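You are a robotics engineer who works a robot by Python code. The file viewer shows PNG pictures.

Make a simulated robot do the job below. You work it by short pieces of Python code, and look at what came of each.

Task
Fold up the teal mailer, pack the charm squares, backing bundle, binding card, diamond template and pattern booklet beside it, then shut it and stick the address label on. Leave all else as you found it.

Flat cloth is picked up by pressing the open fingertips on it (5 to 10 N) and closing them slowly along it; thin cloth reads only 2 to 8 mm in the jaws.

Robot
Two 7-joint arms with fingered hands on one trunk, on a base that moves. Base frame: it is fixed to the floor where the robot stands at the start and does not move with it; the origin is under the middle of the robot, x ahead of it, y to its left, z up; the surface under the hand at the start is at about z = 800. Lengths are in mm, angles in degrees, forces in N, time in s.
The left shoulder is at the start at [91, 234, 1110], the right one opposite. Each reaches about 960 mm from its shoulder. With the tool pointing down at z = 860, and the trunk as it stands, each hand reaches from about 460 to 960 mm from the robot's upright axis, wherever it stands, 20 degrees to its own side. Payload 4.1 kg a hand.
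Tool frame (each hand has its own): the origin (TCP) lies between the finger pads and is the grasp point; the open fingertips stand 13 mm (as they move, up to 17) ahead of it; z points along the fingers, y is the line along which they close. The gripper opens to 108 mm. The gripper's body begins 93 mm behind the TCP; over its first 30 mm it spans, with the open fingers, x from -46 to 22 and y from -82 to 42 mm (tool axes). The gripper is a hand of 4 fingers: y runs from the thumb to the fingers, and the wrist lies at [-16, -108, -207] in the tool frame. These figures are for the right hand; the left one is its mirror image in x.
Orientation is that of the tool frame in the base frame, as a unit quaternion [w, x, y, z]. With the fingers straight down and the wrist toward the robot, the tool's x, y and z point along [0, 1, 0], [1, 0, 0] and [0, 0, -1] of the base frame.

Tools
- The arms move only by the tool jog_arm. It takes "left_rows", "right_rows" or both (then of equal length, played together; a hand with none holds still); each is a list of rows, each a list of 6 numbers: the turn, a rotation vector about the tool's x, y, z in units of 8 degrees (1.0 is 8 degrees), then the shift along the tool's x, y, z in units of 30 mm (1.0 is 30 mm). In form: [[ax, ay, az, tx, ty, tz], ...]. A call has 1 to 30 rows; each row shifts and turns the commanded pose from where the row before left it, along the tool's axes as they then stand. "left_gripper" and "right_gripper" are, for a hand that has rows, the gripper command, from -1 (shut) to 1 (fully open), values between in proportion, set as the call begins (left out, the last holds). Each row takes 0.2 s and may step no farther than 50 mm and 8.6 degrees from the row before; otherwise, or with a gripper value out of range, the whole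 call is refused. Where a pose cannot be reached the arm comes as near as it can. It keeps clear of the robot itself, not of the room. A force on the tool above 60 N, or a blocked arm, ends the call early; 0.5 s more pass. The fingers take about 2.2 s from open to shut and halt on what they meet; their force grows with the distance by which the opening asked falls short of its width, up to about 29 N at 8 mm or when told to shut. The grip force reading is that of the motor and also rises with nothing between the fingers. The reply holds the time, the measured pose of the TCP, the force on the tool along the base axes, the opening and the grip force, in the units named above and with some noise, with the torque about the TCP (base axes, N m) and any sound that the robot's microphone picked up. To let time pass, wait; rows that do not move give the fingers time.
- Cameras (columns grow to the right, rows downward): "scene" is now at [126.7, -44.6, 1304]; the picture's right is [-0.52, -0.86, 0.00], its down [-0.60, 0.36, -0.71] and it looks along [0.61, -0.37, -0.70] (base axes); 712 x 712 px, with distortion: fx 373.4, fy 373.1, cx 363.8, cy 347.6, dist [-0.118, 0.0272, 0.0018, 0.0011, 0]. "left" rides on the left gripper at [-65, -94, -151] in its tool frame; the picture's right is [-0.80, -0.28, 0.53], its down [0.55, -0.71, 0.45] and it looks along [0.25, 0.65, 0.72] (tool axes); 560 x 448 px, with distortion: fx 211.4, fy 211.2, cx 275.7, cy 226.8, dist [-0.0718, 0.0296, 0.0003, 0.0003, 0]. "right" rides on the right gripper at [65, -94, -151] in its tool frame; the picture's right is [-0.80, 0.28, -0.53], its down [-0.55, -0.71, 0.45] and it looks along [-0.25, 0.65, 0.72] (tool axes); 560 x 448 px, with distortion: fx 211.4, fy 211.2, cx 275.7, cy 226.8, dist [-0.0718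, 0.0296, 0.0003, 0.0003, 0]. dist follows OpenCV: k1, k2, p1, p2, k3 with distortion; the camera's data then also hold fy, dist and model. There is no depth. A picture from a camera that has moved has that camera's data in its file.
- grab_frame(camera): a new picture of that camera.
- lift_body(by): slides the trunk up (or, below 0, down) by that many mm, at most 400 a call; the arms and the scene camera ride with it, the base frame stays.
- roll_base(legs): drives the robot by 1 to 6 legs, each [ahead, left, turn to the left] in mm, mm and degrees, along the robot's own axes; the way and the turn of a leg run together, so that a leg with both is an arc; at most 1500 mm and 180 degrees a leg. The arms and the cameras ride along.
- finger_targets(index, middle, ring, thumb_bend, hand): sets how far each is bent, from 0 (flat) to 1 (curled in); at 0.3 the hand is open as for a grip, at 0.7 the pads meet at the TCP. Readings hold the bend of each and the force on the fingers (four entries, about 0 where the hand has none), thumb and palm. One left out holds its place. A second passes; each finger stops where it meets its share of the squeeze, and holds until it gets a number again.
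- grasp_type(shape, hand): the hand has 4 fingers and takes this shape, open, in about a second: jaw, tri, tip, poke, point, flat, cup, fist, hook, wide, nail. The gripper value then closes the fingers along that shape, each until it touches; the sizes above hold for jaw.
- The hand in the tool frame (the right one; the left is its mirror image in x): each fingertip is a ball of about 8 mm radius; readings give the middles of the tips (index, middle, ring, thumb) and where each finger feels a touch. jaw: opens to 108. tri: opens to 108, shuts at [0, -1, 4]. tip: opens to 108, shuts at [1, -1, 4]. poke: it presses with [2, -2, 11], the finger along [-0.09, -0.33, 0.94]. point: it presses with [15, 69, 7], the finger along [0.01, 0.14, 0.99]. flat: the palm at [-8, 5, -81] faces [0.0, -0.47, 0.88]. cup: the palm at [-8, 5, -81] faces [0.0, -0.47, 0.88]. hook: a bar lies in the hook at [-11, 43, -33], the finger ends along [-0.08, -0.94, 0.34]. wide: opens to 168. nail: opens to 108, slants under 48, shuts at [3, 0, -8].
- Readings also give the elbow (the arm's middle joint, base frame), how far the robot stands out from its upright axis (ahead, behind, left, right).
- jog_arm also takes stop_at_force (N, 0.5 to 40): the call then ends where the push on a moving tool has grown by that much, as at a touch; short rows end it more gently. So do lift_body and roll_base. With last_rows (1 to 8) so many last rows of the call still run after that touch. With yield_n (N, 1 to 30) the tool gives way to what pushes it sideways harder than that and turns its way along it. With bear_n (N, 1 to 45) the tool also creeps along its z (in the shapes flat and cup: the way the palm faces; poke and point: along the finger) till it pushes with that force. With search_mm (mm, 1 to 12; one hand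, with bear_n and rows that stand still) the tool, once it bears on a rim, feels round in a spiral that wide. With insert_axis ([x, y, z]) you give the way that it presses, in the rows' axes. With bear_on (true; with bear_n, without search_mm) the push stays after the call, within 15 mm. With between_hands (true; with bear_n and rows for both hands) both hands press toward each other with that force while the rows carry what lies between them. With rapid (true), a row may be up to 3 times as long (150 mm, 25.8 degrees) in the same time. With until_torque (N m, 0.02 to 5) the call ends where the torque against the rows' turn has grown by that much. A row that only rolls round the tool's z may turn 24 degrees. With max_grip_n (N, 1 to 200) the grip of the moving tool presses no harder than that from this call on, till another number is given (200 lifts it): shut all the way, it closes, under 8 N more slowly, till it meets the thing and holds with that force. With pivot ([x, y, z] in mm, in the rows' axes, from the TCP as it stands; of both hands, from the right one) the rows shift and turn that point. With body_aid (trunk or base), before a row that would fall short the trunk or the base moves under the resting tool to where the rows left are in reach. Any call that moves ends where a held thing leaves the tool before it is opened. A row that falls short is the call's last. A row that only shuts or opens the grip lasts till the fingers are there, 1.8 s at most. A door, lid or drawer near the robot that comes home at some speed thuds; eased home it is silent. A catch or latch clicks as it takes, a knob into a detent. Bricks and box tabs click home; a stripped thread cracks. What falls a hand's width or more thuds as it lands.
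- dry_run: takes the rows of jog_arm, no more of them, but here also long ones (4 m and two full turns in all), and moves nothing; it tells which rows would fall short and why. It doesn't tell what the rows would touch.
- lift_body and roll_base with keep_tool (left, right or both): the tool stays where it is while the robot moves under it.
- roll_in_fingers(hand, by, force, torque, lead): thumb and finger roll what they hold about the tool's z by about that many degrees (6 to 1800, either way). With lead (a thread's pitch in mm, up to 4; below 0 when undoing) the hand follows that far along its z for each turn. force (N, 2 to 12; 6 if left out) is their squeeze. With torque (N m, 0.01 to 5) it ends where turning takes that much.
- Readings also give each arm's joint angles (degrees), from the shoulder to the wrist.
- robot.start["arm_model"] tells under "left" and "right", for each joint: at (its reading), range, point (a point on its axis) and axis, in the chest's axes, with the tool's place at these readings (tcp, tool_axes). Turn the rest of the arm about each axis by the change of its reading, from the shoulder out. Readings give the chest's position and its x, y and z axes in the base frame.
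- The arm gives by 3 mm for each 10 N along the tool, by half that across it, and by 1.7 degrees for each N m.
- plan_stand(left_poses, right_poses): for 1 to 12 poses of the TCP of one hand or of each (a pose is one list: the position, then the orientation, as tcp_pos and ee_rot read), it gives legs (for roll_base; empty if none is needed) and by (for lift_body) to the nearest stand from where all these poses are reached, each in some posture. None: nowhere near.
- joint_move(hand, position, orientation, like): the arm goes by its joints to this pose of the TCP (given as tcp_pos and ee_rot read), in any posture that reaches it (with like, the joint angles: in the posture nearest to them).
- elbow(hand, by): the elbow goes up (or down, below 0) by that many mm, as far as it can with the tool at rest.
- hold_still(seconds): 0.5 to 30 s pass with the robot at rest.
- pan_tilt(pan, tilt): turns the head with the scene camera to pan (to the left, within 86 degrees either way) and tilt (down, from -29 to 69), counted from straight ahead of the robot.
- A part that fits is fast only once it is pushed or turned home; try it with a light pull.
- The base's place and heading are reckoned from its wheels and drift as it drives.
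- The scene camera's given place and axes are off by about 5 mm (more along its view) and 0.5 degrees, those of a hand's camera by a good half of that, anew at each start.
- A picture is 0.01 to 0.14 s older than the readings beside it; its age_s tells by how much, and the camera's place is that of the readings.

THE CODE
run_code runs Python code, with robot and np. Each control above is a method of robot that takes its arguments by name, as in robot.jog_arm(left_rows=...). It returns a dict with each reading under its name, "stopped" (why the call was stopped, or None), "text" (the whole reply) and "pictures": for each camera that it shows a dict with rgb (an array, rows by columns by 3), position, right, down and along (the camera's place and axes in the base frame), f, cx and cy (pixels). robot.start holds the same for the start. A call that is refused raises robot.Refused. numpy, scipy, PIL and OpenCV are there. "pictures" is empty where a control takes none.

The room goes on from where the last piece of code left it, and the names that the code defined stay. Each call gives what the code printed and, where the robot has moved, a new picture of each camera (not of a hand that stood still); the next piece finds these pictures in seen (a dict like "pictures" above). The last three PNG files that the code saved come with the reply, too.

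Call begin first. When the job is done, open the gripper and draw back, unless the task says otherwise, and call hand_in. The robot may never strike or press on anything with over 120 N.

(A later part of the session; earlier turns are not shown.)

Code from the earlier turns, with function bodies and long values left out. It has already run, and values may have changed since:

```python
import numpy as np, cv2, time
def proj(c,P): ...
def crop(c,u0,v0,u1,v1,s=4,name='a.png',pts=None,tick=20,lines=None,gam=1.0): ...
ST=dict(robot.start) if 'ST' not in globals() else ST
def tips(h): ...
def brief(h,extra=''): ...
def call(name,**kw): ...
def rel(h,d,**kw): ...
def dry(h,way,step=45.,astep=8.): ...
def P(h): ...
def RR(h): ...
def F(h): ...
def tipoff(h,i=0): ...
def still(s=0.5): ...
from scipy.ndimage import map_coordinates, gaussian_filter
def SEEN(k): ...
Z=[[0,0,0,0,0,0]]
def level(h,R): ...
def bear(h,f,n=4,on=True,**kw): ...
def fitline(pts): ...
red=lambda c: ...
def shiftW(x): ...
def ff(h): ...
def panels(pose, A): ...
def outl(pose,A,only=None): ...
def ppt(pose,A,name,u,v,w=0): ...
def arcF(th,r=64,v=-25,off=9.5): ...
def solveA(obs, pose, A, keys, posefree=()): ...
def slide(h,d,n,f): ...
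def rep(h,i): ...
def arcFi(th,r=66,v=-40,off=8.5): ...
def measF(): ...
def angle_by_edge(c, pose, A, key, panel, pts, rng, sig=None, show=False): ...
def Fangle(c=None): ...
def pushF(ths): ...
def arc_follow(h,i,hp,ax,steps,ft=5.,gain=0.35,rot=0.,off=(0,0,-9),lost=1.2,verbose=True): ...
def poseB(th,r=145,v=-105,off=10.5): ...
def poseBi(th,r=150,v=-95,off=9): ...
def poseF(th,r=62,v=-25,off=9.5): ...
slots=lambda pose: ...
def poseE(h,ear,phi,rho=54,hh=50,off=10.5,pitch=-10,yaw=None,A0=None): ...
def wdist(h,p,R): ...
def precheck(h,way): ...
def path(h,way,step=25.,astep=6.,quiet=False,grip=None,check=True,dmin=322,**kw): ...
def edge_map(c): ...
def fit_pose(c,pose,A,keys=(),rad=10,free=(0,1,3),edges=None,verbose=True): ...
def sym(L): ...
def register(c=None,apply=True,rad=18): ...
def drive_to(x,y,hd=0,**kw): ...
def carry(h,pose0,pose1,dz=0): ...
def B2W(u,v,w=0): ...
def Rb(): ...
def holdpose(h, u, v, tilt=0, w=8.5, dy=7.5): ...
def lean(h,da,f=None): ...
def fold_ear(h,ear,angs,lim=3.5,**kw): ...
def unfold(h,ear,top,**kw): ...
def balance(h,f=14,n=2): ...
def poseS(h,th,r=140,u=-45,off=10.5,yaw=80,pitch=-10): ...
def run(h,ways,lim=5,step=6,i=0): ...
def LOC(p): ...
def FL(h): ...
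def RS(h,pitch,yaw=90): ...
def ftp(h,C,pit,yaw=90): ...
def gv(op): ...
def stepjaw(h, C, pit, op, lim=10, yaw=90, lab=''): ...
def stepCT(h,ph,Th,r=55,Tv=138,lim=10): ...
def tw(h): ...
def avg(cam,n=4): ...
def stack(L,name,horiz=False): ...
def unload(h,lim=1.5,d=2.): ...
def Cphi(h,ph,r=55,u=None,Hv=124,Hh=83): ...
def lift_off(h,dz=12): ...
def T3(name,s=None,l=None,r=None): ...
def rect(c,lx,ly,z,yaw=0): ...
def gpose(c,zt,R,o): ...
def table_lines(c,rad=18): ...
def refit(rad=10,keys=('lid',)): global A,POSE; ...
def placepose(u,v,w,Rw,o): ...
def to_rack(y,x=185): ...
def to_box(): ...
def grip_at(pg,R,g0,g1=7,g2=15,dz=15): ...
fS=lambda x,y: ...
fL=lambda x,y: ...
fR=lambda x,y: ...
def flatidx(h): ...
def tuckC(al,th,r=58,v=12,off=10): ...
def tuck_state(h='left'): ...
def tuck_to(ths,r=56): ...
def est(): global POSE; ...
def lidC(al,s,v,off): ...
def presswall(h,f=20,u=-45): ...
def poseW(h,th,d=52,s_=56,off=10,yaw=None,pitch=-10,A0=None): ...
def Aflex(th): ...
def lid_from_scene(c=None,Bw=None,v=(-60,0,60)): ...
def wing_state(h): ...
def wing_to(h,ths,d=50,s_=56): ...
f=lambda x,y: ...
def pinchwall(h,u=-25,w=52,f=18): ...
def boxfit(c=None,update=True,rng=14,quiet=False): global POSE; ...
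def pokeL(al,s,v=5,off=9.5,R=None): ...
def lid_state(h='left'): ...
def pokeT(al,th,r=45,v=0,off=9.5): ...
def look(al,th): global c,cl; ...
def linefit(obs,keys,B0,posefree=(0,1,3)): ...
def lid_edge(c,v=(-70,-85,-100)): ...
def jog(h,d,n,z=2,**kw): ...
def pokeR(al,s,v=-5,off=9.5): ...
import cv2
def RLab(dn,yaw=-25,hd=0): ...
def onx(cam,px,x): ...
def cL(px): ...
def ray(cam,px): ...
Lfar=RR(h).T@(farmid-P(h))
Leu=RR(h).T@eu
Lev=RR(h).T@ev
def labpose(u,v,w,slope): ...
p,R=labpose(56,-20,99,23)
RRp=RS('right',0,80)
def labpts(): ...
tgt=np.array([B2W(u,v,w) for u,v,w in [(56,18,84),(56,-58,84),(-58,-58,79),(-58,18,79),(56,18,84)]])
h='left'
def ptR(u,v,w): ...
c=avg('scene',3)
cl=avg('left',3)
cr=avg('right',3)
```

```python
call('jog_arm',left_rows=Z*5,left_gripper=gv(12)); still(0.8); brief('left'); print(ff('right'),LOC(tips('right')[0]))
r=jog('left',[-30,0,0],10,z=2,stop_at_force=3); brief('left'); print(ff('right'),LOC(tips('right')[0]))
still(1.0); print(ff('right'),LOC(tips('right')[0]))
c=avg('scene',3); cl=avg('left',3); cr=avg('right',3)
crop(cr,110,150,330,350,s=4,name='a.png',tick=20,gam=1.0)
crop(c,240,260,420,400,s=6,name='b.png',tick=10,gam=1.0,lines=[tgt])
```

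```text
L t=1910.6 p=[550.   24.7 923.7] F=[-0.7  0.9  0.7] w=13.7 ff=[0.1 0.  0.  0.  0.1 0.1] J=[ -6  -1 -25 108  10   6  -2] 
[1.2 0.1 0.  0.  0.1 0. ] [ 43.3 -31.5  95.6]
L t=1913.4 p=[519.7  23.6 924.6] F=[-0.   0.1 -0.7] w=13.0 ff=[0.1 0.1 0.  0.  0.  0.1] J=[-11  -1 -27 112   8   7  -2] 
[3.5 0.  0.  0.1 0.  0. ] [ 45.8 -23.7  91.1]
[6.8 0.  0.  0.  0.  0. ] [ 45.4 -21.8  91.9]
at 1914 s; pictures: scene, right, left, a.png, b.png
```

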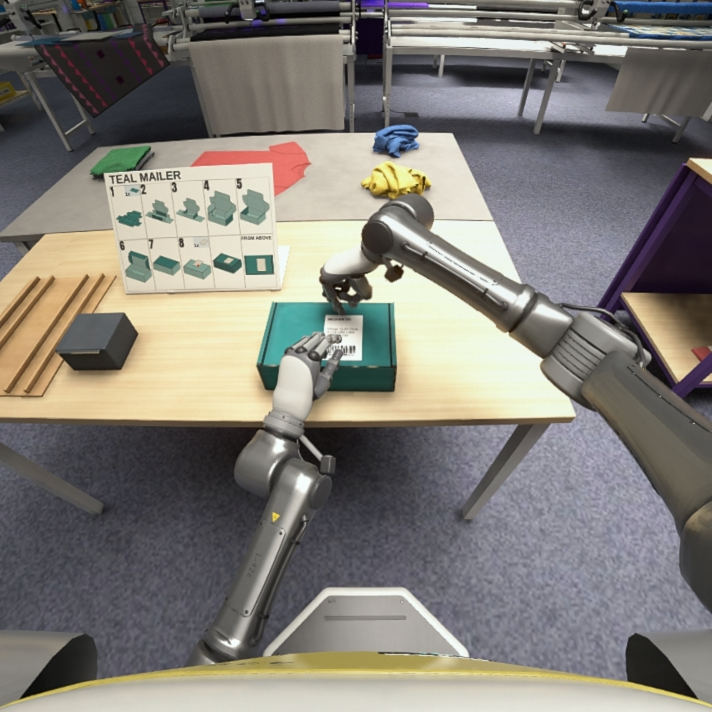

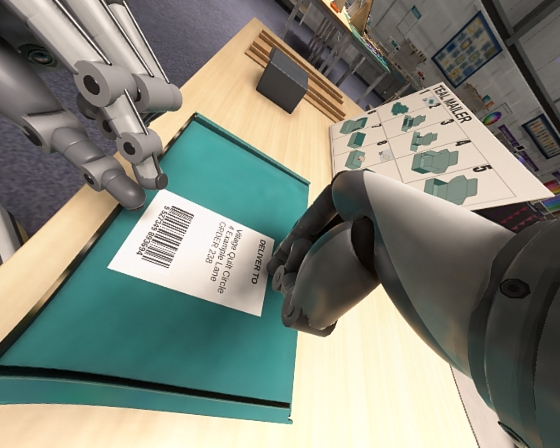

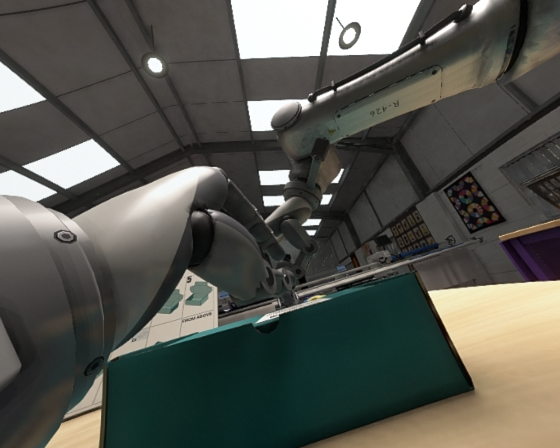

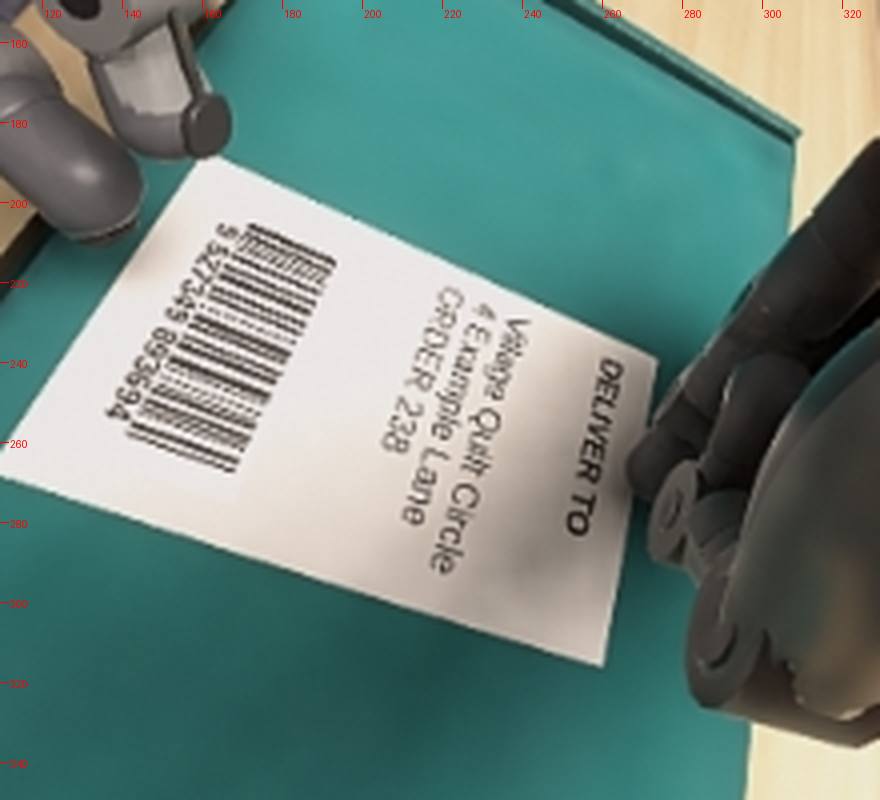

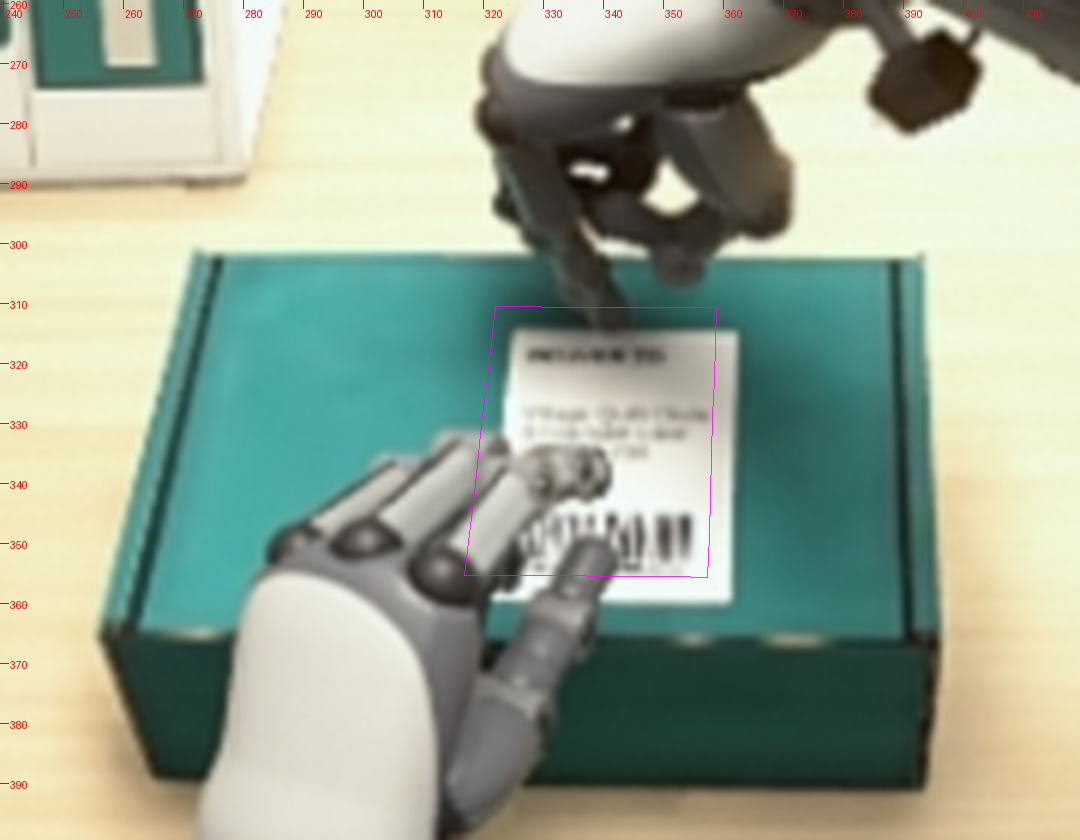

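```python
r=jog('right',[0,0,12],4,z=1)
if r['stopped']: jog('right',[0,0,10],4,z=1)
rel('right',[10,-20,35],step=10,stop_at_force=3)
rel('left',[-10,0,30],step=10,stop_at_force=3)
rel('left',[0,200,30],step=20,stop_at_force=3)
def labfit(c):
    G=c['rgb'][...,0].astype(float)
    us=np.arange(-79,80,0.5); vs=np.arange(-110,110,0.5); U,V=np.meshgrid(us,vs,indexing='ij')
    W_=np.array([B2W(0,0,0)])+np.stack([U.ravel(),V.ravel(),(85.5+(U.ravel()-82)*0.04)],1)@Rb().T
    uv=proj(c,W_); im=map_coordinates(G,[uv[:,1],uv[:,0]],order=1).reshape(U.shape)
    m=(im>0.5*(np.median(im[:,:60])+np.percentile(im,90))).astype(np.uint8)
    cs_,_=cv2.findContours(m,cv2.RETR_EXTERNAL,cv2.CHAIN_APPROX_NONE); k=max(cs_,key=cv2.contourArea)
    (x,y),(w,hh),a=cv2.minAreaRect(k); print('label centre u %.1f v %.1f size %.0f x %.0f angle %.1f'%(us[0]+y*.5,vs[0]+x*.5,w*.5,hh*.5,a)); return us[0]+y*.5,vs[0]+x*.5
c=avg('scene',4); boxfit(c); lu,lv=labfit(c)
crop(c,240,260,420,400,s=6,name='b.png',tick=10,gam=1.0,lines=[tgt])
```

```text
R t=1917.8 p=[650.4  -3.1 942.7] F=[-0.5  0.1  0. ] w=0.0 ff=[0.1 0.  0.1 0.  0.  0.1] J=[ 60  24 -44  84  74 -73 -23] err=[ 1.1 -0.8 -0.3] 0.0deg
L t=1919.5 p=[508.6  23.9 953.1] F=[-0.2 -0.3  0.1] w=13.0 ff=[0.1 0.  0.  0.  0.1 0.1] J=[-12  -2 -28 118   7   2  -2] err=[-1.4  0.2 -1.4] 0.0deg
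L t=1928.1 p=[510.4 225.2 984.5] F=[ 0.   0.3 -0.5] w=13.0 ff=[0.1 0.  0.  0.  0.1 0. ] J=[-12  24 -13 124  19   5  14] err=[1.7 1.3 1.4] 0.0deg
box [593.9  44.3  -0.8] n 17 res 0.4
label centre u -12.5 v -26.5 size 115 x 78 angle 90.0
at 1928 s; pictures: scene, right, left, b.png
```

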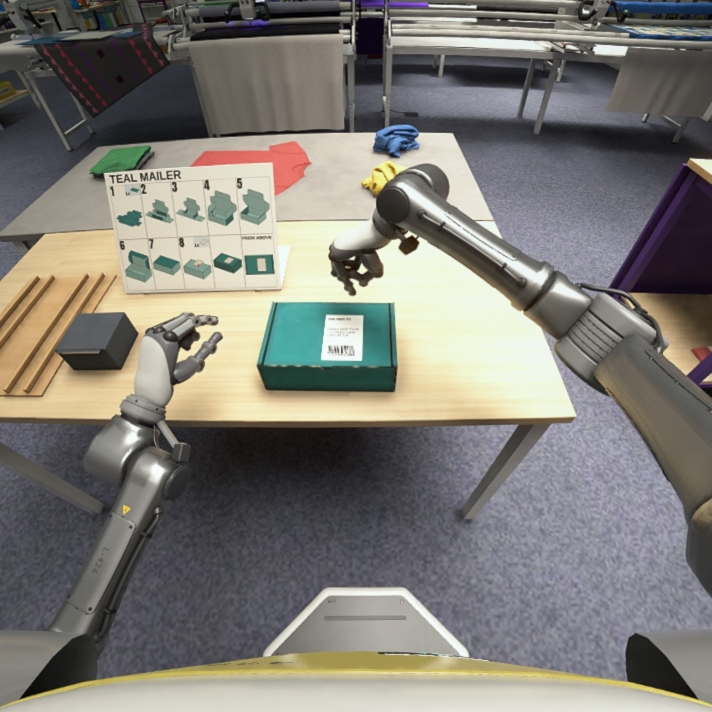

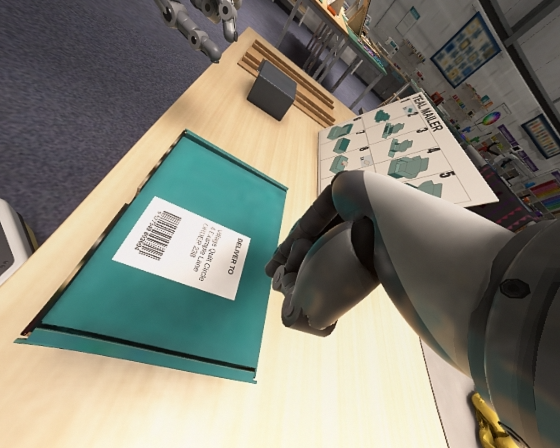

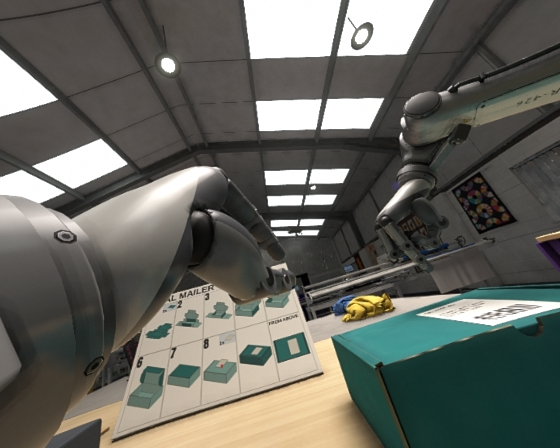

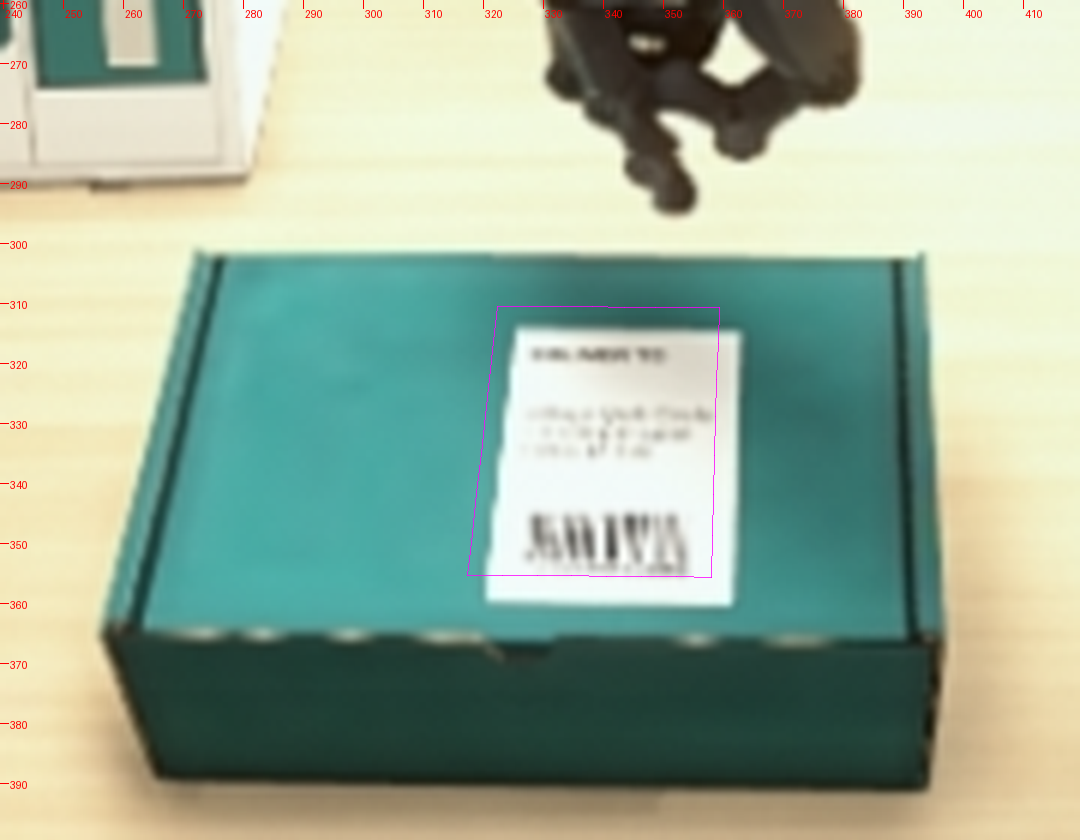

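```python
h='right'
RRq=RS('right',-15,80)
def ptQ(u,v,w): return B2W(u,v,w)-RRq@tipoff('right',0),RRq
path(h,[ptQ(lu,lv,130),ptQ(lu,lv,96)],step=10,stop_at_force=2)
for k in range(10):
    jog(h,[0,0,-1.0],1,z=2)
    if ff(h)[0]>0.7: break
print(LOC(tips(h)[0]),ff(h),tw(h))
r=jog(h,[6,3.3,0.25],4,z=2); print(LOC(tips(h)[0]),ff(h),ST['right_mean force'])
c=avg('scene',3); boxfit(c); cr=avg('right',3)
crop(c,240,260,420,400,s=6,name='b.png',tick=10,gam=1.0,lines=[tgt])
```

```text
R t=1933.4 p=[583.8  13.9 901. ] F=[-0.4  0.2  0.1] w=0.0 ff=[0.1 0.  0.  0.  0.1 0. ] J=[ 44  26 -41  99  70 -61 -23] err=[ 0.1 -2.6  0.7] 0.3deg
[-11.6 -27.6  88.9] [2.3 0.1 0.  0.  0.1 0. ] [[4.4, 4.4, 12.4], None, None, None]
[ -9.7 -36.6  90.5] [0.9 0.  0.  0.  0.1 0.1] [-0.11, 0.33, 1.35]
box [593.6  44.1  -1.1] n 17 res 0.6
at 1940 s; pictures: scene, right, b.png
```

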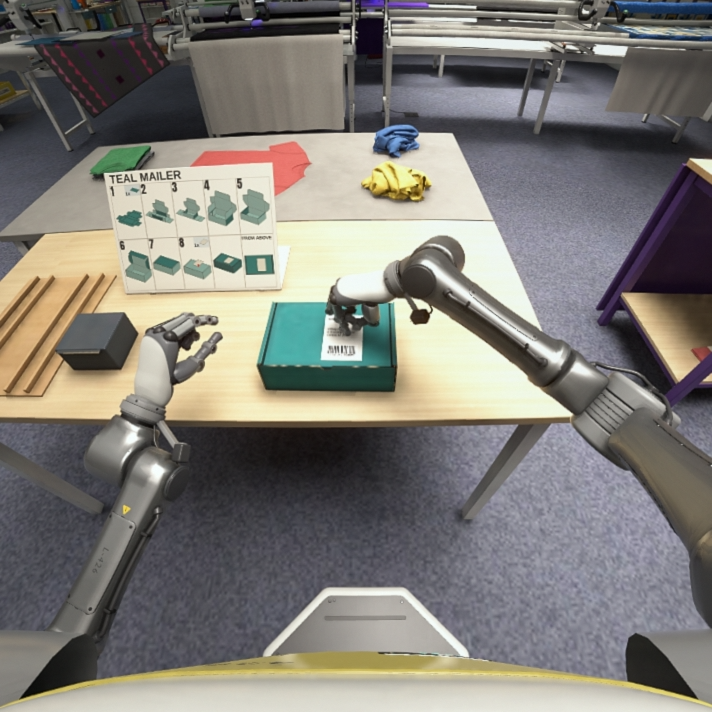

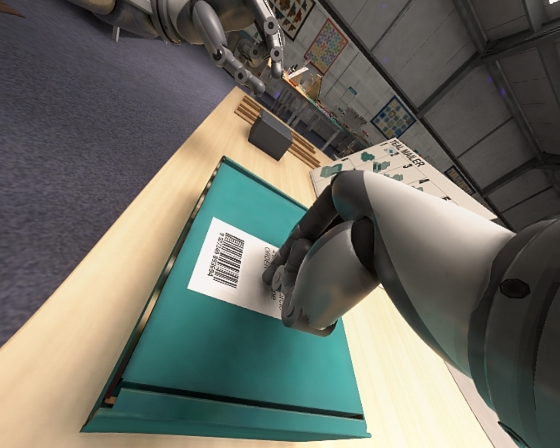

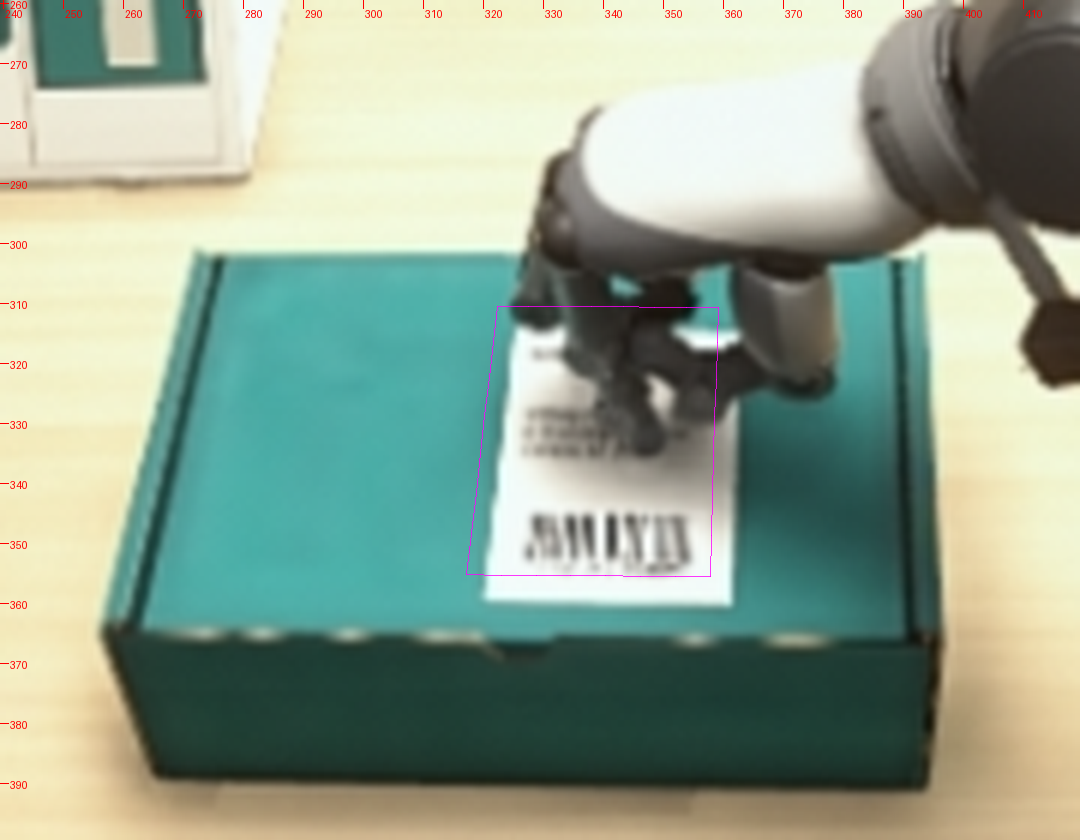

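```python
h='right'
jog(h,[0,0,15],4,z=1)
rel(h,[0,-105,50],step=15,stop_at_force=3)
flatidx(h)
RRf=RS('right',16,80)
def ptF(u,v,w): return B2W(u,v,w)-RRf@tipoff('right',0),RRf
print(dry(h,[ptF(lu,lv,130),ptF(lu,lv,90)])['text'][:30])
path(h,[ptF(lu,lv,130),ptF(lu,lv,96)],step=10,stop_at_force=2)
for k in range(12):
    jog(h,[0,0,-1.0],1,z=2)
    if ff(h)[0]>1.0: break
print(LOC(tips(h)[0]),ff(h),tw(h))
r=jog(h,[6,3.3,0.25],4,z=3); print(LOC(tips(h)[0]),ff(h),ST['right_mean force'])
c=avg('scene',3); boxfit(c)
crop(c,240,260,420,400,s=6,name='b.png',tick=10,gam=1.0,lines=[tgt])
```

```text
R t=1946.5 p=[590.6 -86.2 957.6] F=[ 0.3 -0.1  1.2] w=0.0 ff=[0. 0. 0. 0. 0. 0.] J=[ 43  38 -33 105  82 -66 -26] err=[ 2.   0.8 -1.6] 0.0deg
[[12.7, 101.3, -22.3], [-10.7, -17.1, -30.9], [-26.2, -20.6, -36.3], [13.7, 53.9, -29.9]]
every row is in reach
right fingertips at the last pose, as now bent (base frame): [[333.0, -538.0, 894.0], [303.0, -648.0, 934.0], [316.0, -656.0, 941.0], [311.0, -576.0, 914.0]]
every row is in reach
right fi
R t=1953.7 p=[571.6 -87.  906.8] F=[0.9 0.  1. ] w=32.9 ff=[0. 0. 0. 0. 0. 0.] J=[ 54  34 -51 101  69 -83 -12] err=[-1.6 -0.8  2.3] 0.2deg
[-12.6 -26.5  88.6] [1.1 0.  0.  0.  0.  0.1] [[12.0, 103.7, -17.7], None, None, None]
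[ -7.9 -22.5  88.2] [0.8 0.  0.  0.  0.  0. ] [-0.04, -0.16, 1.31]
box [593.5  44.2  -1. ] n 17 res 1.0
at 1963 s; pictures: scene, right, b.png
```

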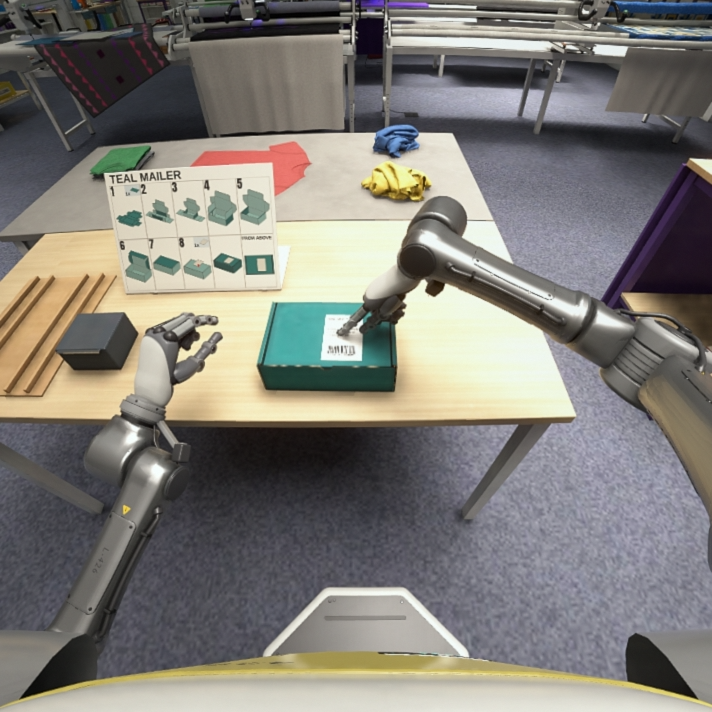

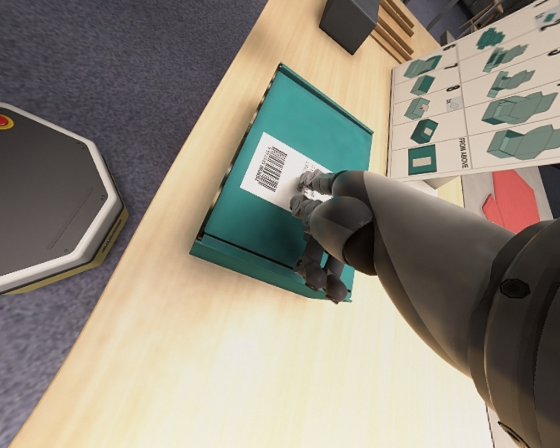

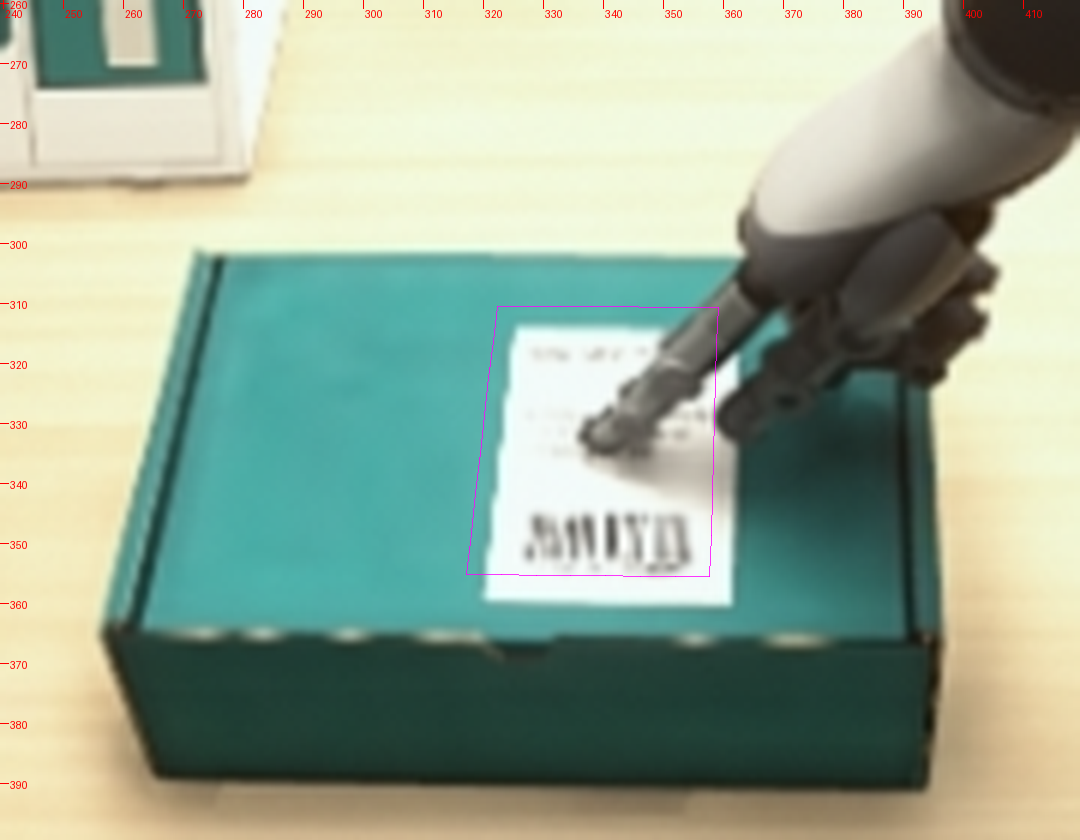

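```python
for k in range(6):
    if ff(h)[0]>2.6: break
    jog(h,[0,0,-1.0],1,z=2)
print(LOC(tips(h)[0]),ff(h))
for k in range(3):
    r=jog(h,[4,2.3,0.15],1,z=0); print(LOC(tips(h)[0]),ff(h)[0],F(h))
c=avg('scene',3); boxfit(c)
tgt=np.array([B2W(u,v,w) for u,v,w in [(56,18,84),(56,-58,84),(-58,-58,79),(-58,18,79),(56,18,84)]])
crop(c,240,260,420,400,s=6,name='b.png',tick=10,gam=1.0,lines=[tgt])
```

```text
[ -8.4 -22.5  86.6] [3.5 0.  0.1 0.  0.  0. ]
[ -6.3 -19.5  87.6] 4.6 [-1.3 -1.2  4.5]
[ -1.3 -16.7  87.7] 4.7 [-1.9 -1.7  4.7]
[  2.5 -13.6  87.8] 4.3 [-1.7 -1.3  4.3]
box [593.5  43.9  -1.2] n 17 res 0.9
at 1967 s; pictures: scene, right, b.png
```

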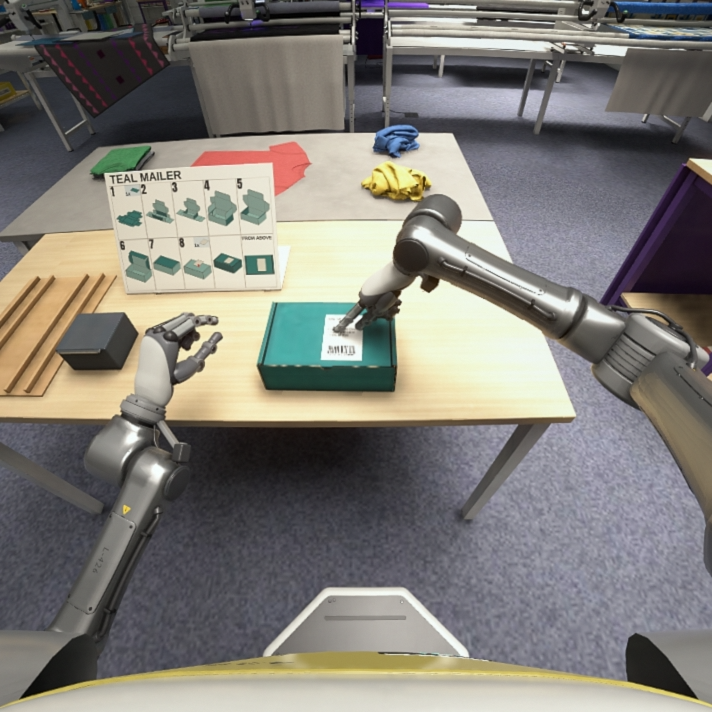

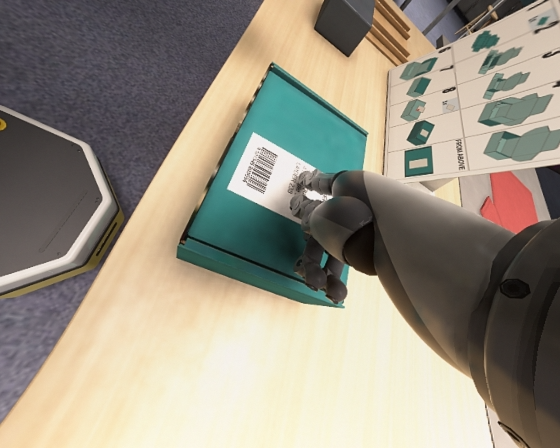

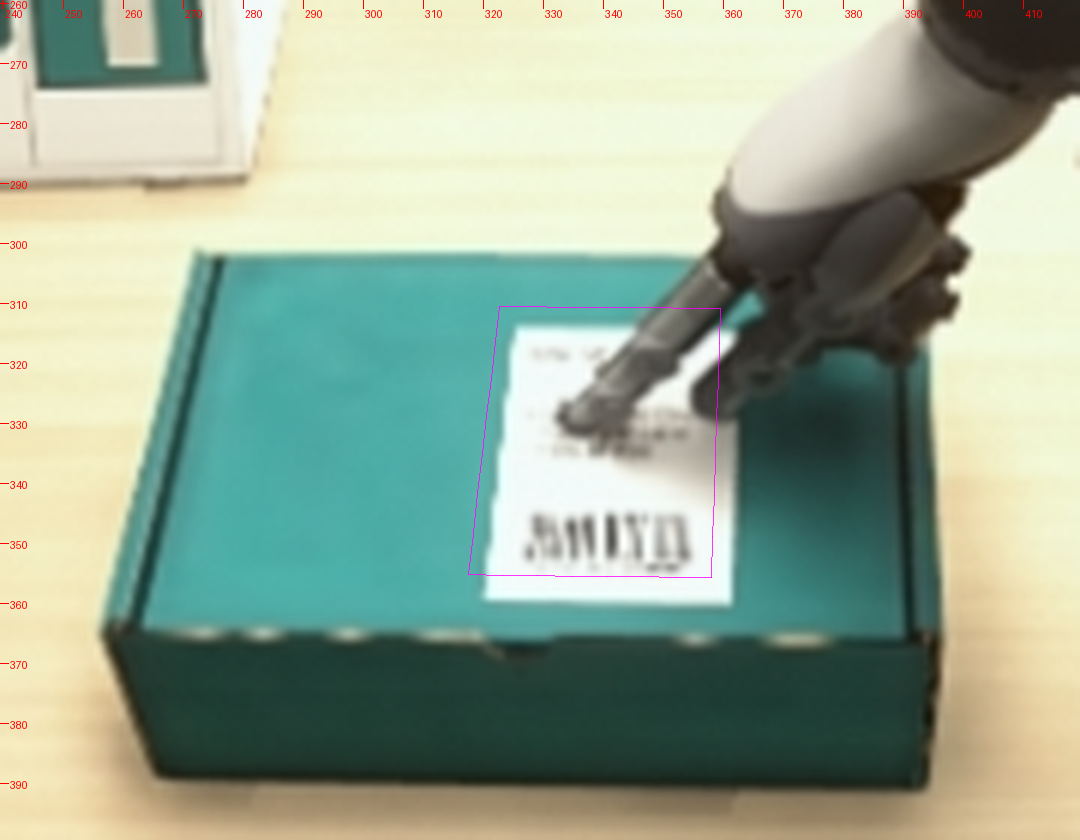

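```python
h='right'
jog(h,[0,0,10],3,z=1)
off0=tipoff(h,0).copy()
def ptF(u,v,w): return B2W(u,v,w)-RRf@off0,RRf
grid=[(32,0),(32,-26.5),(32,-53),(2,-53),(2,-26.5),(2,0),(-28,0),(-28,-26.5),(-28,-53),(-58,-53),(-58,-26.5),(-58,0)]
for u,v in grid:
    w=88.3+0.045*(u+12)
    path(h,[ptF(u,v,w+7)],step=12,quiet=True,stop_at_force=3,check=False)
    jog(h,[0,0,-7],3,z=1)
    for k in range(8):
        if ff(h)[0]>6.0 or F(h)[2]>9: break
        jog(h,[0,0,-1.2],1,z=1)
    still(0.6); print((u,v),LOC(tips(h)[0]),ff(h),F(h))
    r=jog(h,[0,0,12],3,z=0)
    if r['stopped'] or ff(h)[0]>0.5: jog(h,[0,0,8],3,z=0)
rel(h,[0,-30,50],step=15,stop_at_force=3)
c=avg('scene',4); boxfit(c)
crop(c,240,260,420,400,s=6,name='b.png',tick=10,gam=1.0)
```

```text
(32, 0) [31.2  1.6 87.5] [6.2 0.1 0.1 0.1 0.  0. ] [-0.3 -2.4  5.7]
(32, -26.5) [ 33.9 -23.4  88.4] [6.4 0.  0.  0.  0.  0. ] [ 0.1 -2.2  6.7]
(32, -53) [ 31.4 -48.2  88.5] [6.3 0.  0.  0.  0.  0.1] [-0.8 -2.2  5.9]
(2, -53) [  2.3 -47.6  87.6] [6.8 0.  0.  0.  0.  0. ] [-0.4 -1.8  7.3]
(2, -26.5) [  2.  -24.4  87.3] [5.8 0.  0.  0.  0.  0. ] [ 0.5 -2.1  5.7]
(2, 0) [ 2.7  5.  87.2] [5.9 0.  0.  0.  0.1 0. ] [-1.4 -3.   6.1]
(-28, 0) [-27.7   1.7  86.7] [6.5 0.1 0.  0.1 0.  0.1] [-0.  -3.2  6.3]
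(-28, -26.5) [-27.5 -22.2  85.3] [6.4 0.1 0.  0.  0.  0. ] [-0.9 -2.2  6.1]
(-28, -53) [-27.9 -48.4  86.7] [6.4 0.1 0.  0.  0.  0. ] [ 0.5 -2.5  6.7]
(-58, -53) [-59.7 -50.9  84.3] [6.9 0.  0.1 0.  0.  0.1] [-0.7 -4.   6.6]
(-58, -26.5) [-59.2 -23.6  85.3] [7.1 0.  0.1 0.  0.  0.1] [-0.5 -2.7  7. ]
(-58, 0) [-58.8   3.9  84.3] [6.2 0.  0.1 0.  0.1 0.1] [-0.9 -2.6  5.7]
R t=2067.4 p=[528.1 -87.7 947.4] F=[-0.6 -0.4  0.3] w=34.6 ff=[0.  0.  0.1 0.1 0.  0. ] J=[ 54  37 -48 113  71 -88  -4] err=[ 1.3  1.3 -1. ] 0.0deg
box [593.6  44.3  -1.1] n 17 res 0.6
at 2067 s; pictures: scene, right, b.png
```

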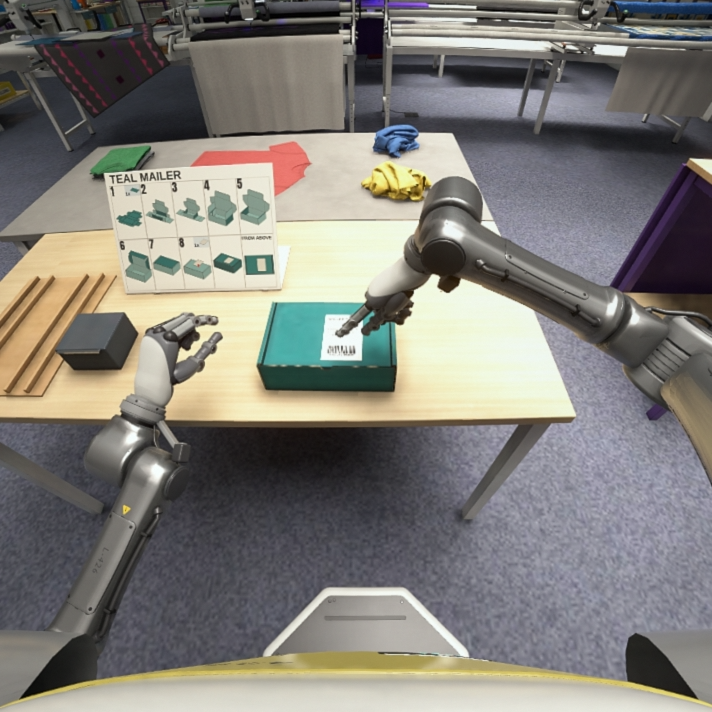

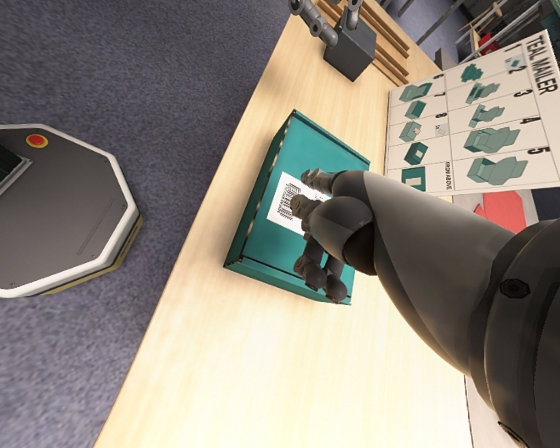

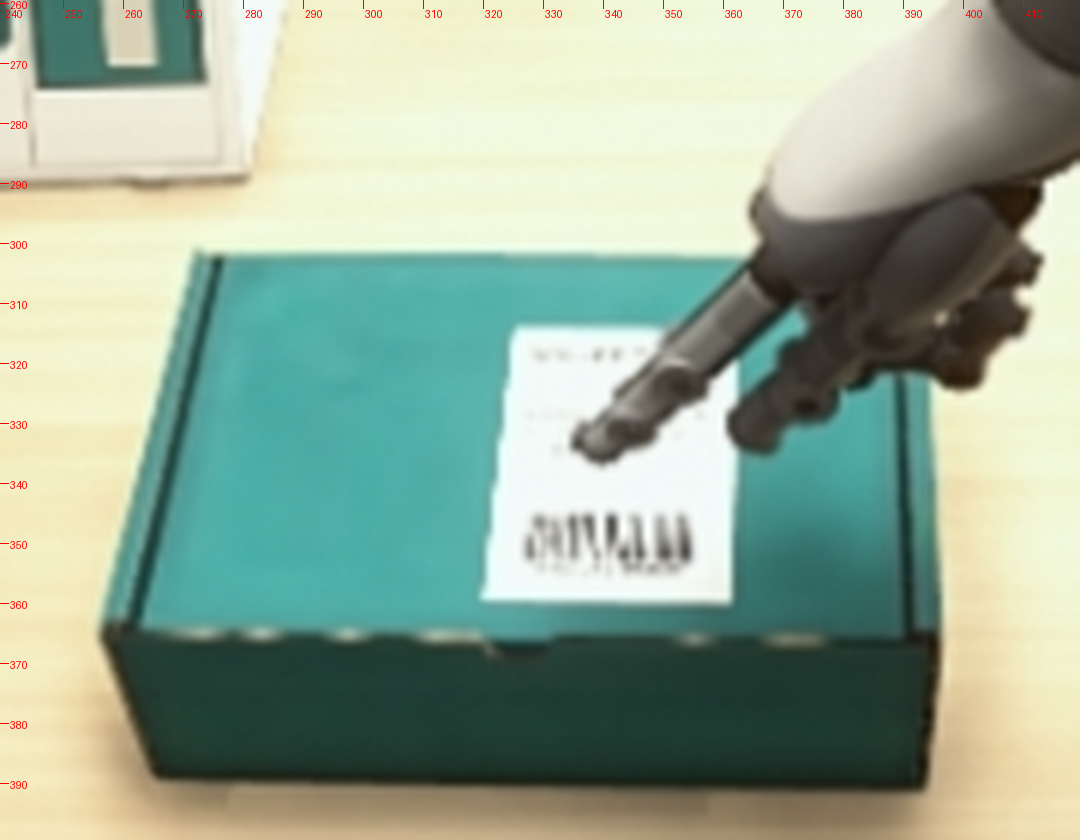

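```python
for u,v in [(-48,-28),(-12,-28),(24,-28)]:
    w=88.3+0.045*(u+12)
    path(h,[ptF(u,v,w+7)],step=12,quiet=True,stop_at_force=3,check=False)
    jog(h,[0,0,-9],3,z=1)
    for k in range(10):
        if ff(h)[0]>10.5 or F(h)[2]>12: break
        jog(h,[0,0,-1.2],1,z=1)
    still(1.5); print((u,v),LOC(tips(h)[0]),ff(h),F(h))
    r=jog(h,[0,0,16],4,z=0)
    if r['stopped'] or ff(h)[0]>0.5: jog(h,[0,0,10],3,z=0)
rel(h,[0,-30,60],step=15,stop_at_force=3)
path(h,[(np.array([520,-290,1000]),RS('right',0,70))],step=25,stop_at_force=3)
c=avg('scene',4); boxfit(c); labfit(c)
crop(c,240,260,420,400,s=6,name='b.png',tick=10,gam=1.0)
```

```text
(-48, -28) [-48.6 -24.2  85.1] [11.3  0.   0.   0.1  0.   0. ] [-1.4 -4.4 11.5]
(-12, -28) [-10.9 -22.7  86.3] [11.   0.1  0.1  0.   0.1  0. ] [-0.9 -4.9 11.7]
(24, -28) [ 25.1 -24.1  87.5] [11.7  0.   0.1  0.   0.1  0.1] [-1.  -4.3 11.5]
R t=2104.4 p=[ 610.8 -119.   958.2] F=[ 0.1 -0.3 -0.8] w=34.5 ff=[0.  0.  0.1 0.1 0.1 0.1] J=[ 60  36 -47  96  75 -86 -17] err=[ 1.6 -0.2  1.2] 0.0deg
R t=2113.4 p=[ 520.6 -289.9  999.7] F=[-0.3 -0.3  0.2] w=34.5 ff=[0.  0.1 0.1 0.1 0.1 0. ] J=[ 34  63 -22 120  90 -75 -18] err=[ 0.6  0.1 -0.3] 0.4deg
box [593.8  44.7  -1.1] n 17 res 0.4
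label centre u -11.8 v -27.0 size 116 x 78 angle 90.0
at 2113 s; pictures: scene, right, b.png
```

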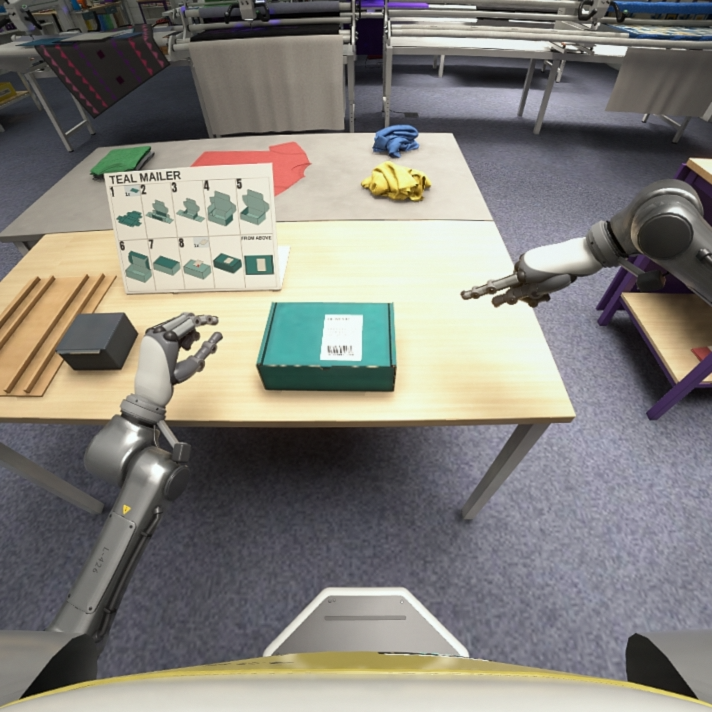

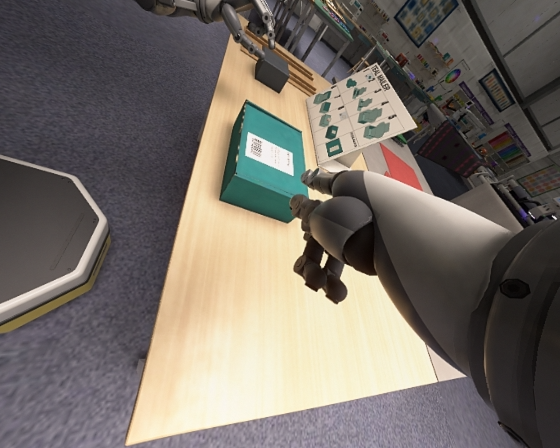

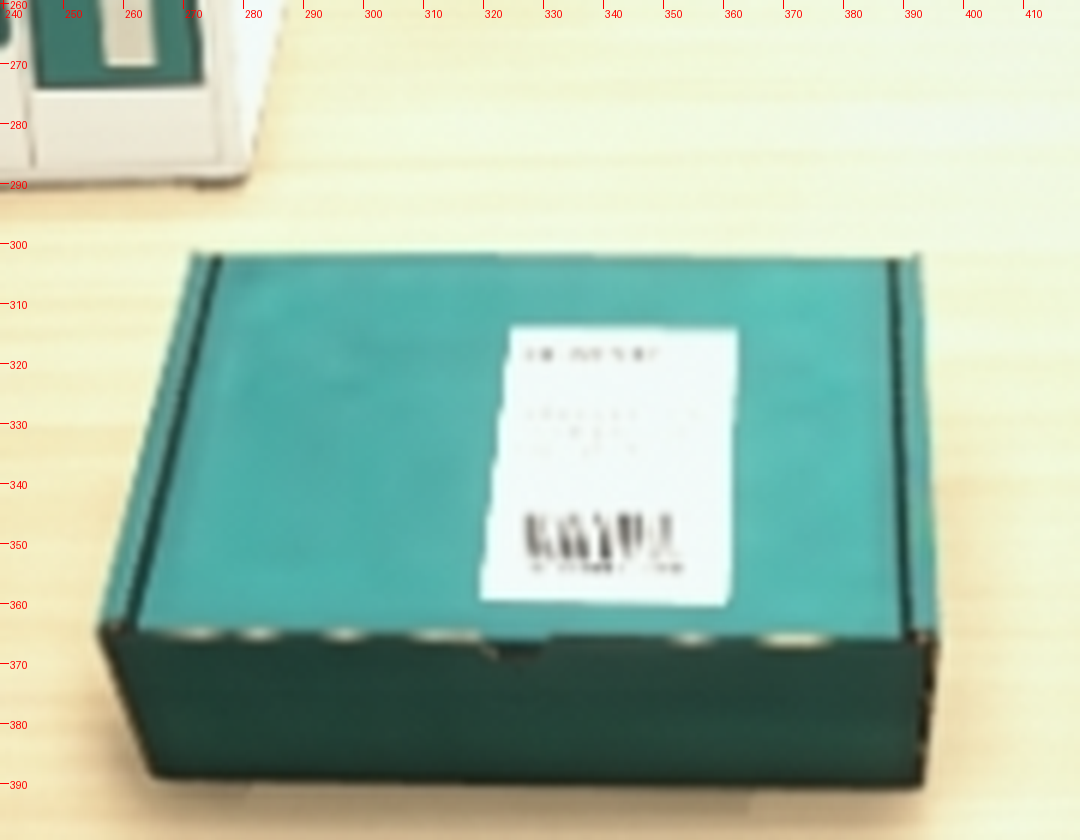

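```python
rel('left',[0,40,40],step=20,stop_at_force=3)
call('grasp_type',shape='jaw',hand='left'); call('grasp_type',shape='jaw',hand='right')
call('jog_arm',left_rows=Z*5,right_rows=Z*5,left_gripper=1,right_gripper=1,max_grip_n=200)
drive_to(-170,40)
still(20)
c=avg('scene',5); boxfit(c); labfit(c); brief('left'); brief('right')
uv=proj(c,np.array([B2W(0,0,50)]))[0]
crop(c,int(uv[0]-85),int(uv[1]-60),int(uv[0]+85),int(uv[1]+55),s=6,name='b.png',tick=10,gam=0.8)
```

```text
L t=2116.0 p=[ 509.2  264.8 1023.5] F=[-0.1 -0.1  0. ] w=13.0 ff=[0.1 0.  0.  0.  0.1 0. ] J=[-12  30  -7 127  22   2  19] err=[-0.4  0.5 -1.2] 0.0deg
robot at [-169.    41.2] 0.3
box [594.3  45.2  -1. ] n 17 res 0.3
label centre u -11.8 v -26.5 size 114 x 78 angle 90.0
L t=2141.7 p=[ 384.9  328.7 1024.7] F=[-0.6 -0.8 -0.2] w=105.7 ff=[0.1 0.1 0.  0.  0.  0. ] J=[-12  30  -7 126  22   2  19] 
R t=2141.7 p=[ 395.6 -224.9 1000.8] F=[-0.3  1.6 -0.3] w=105.8 ff=[0.  0.  0.  0.1 0.  0.1] J=[ 34  63 -22 120  90 -75 -18]
at 2142 s; pictures: scene, right, left, b.png
```

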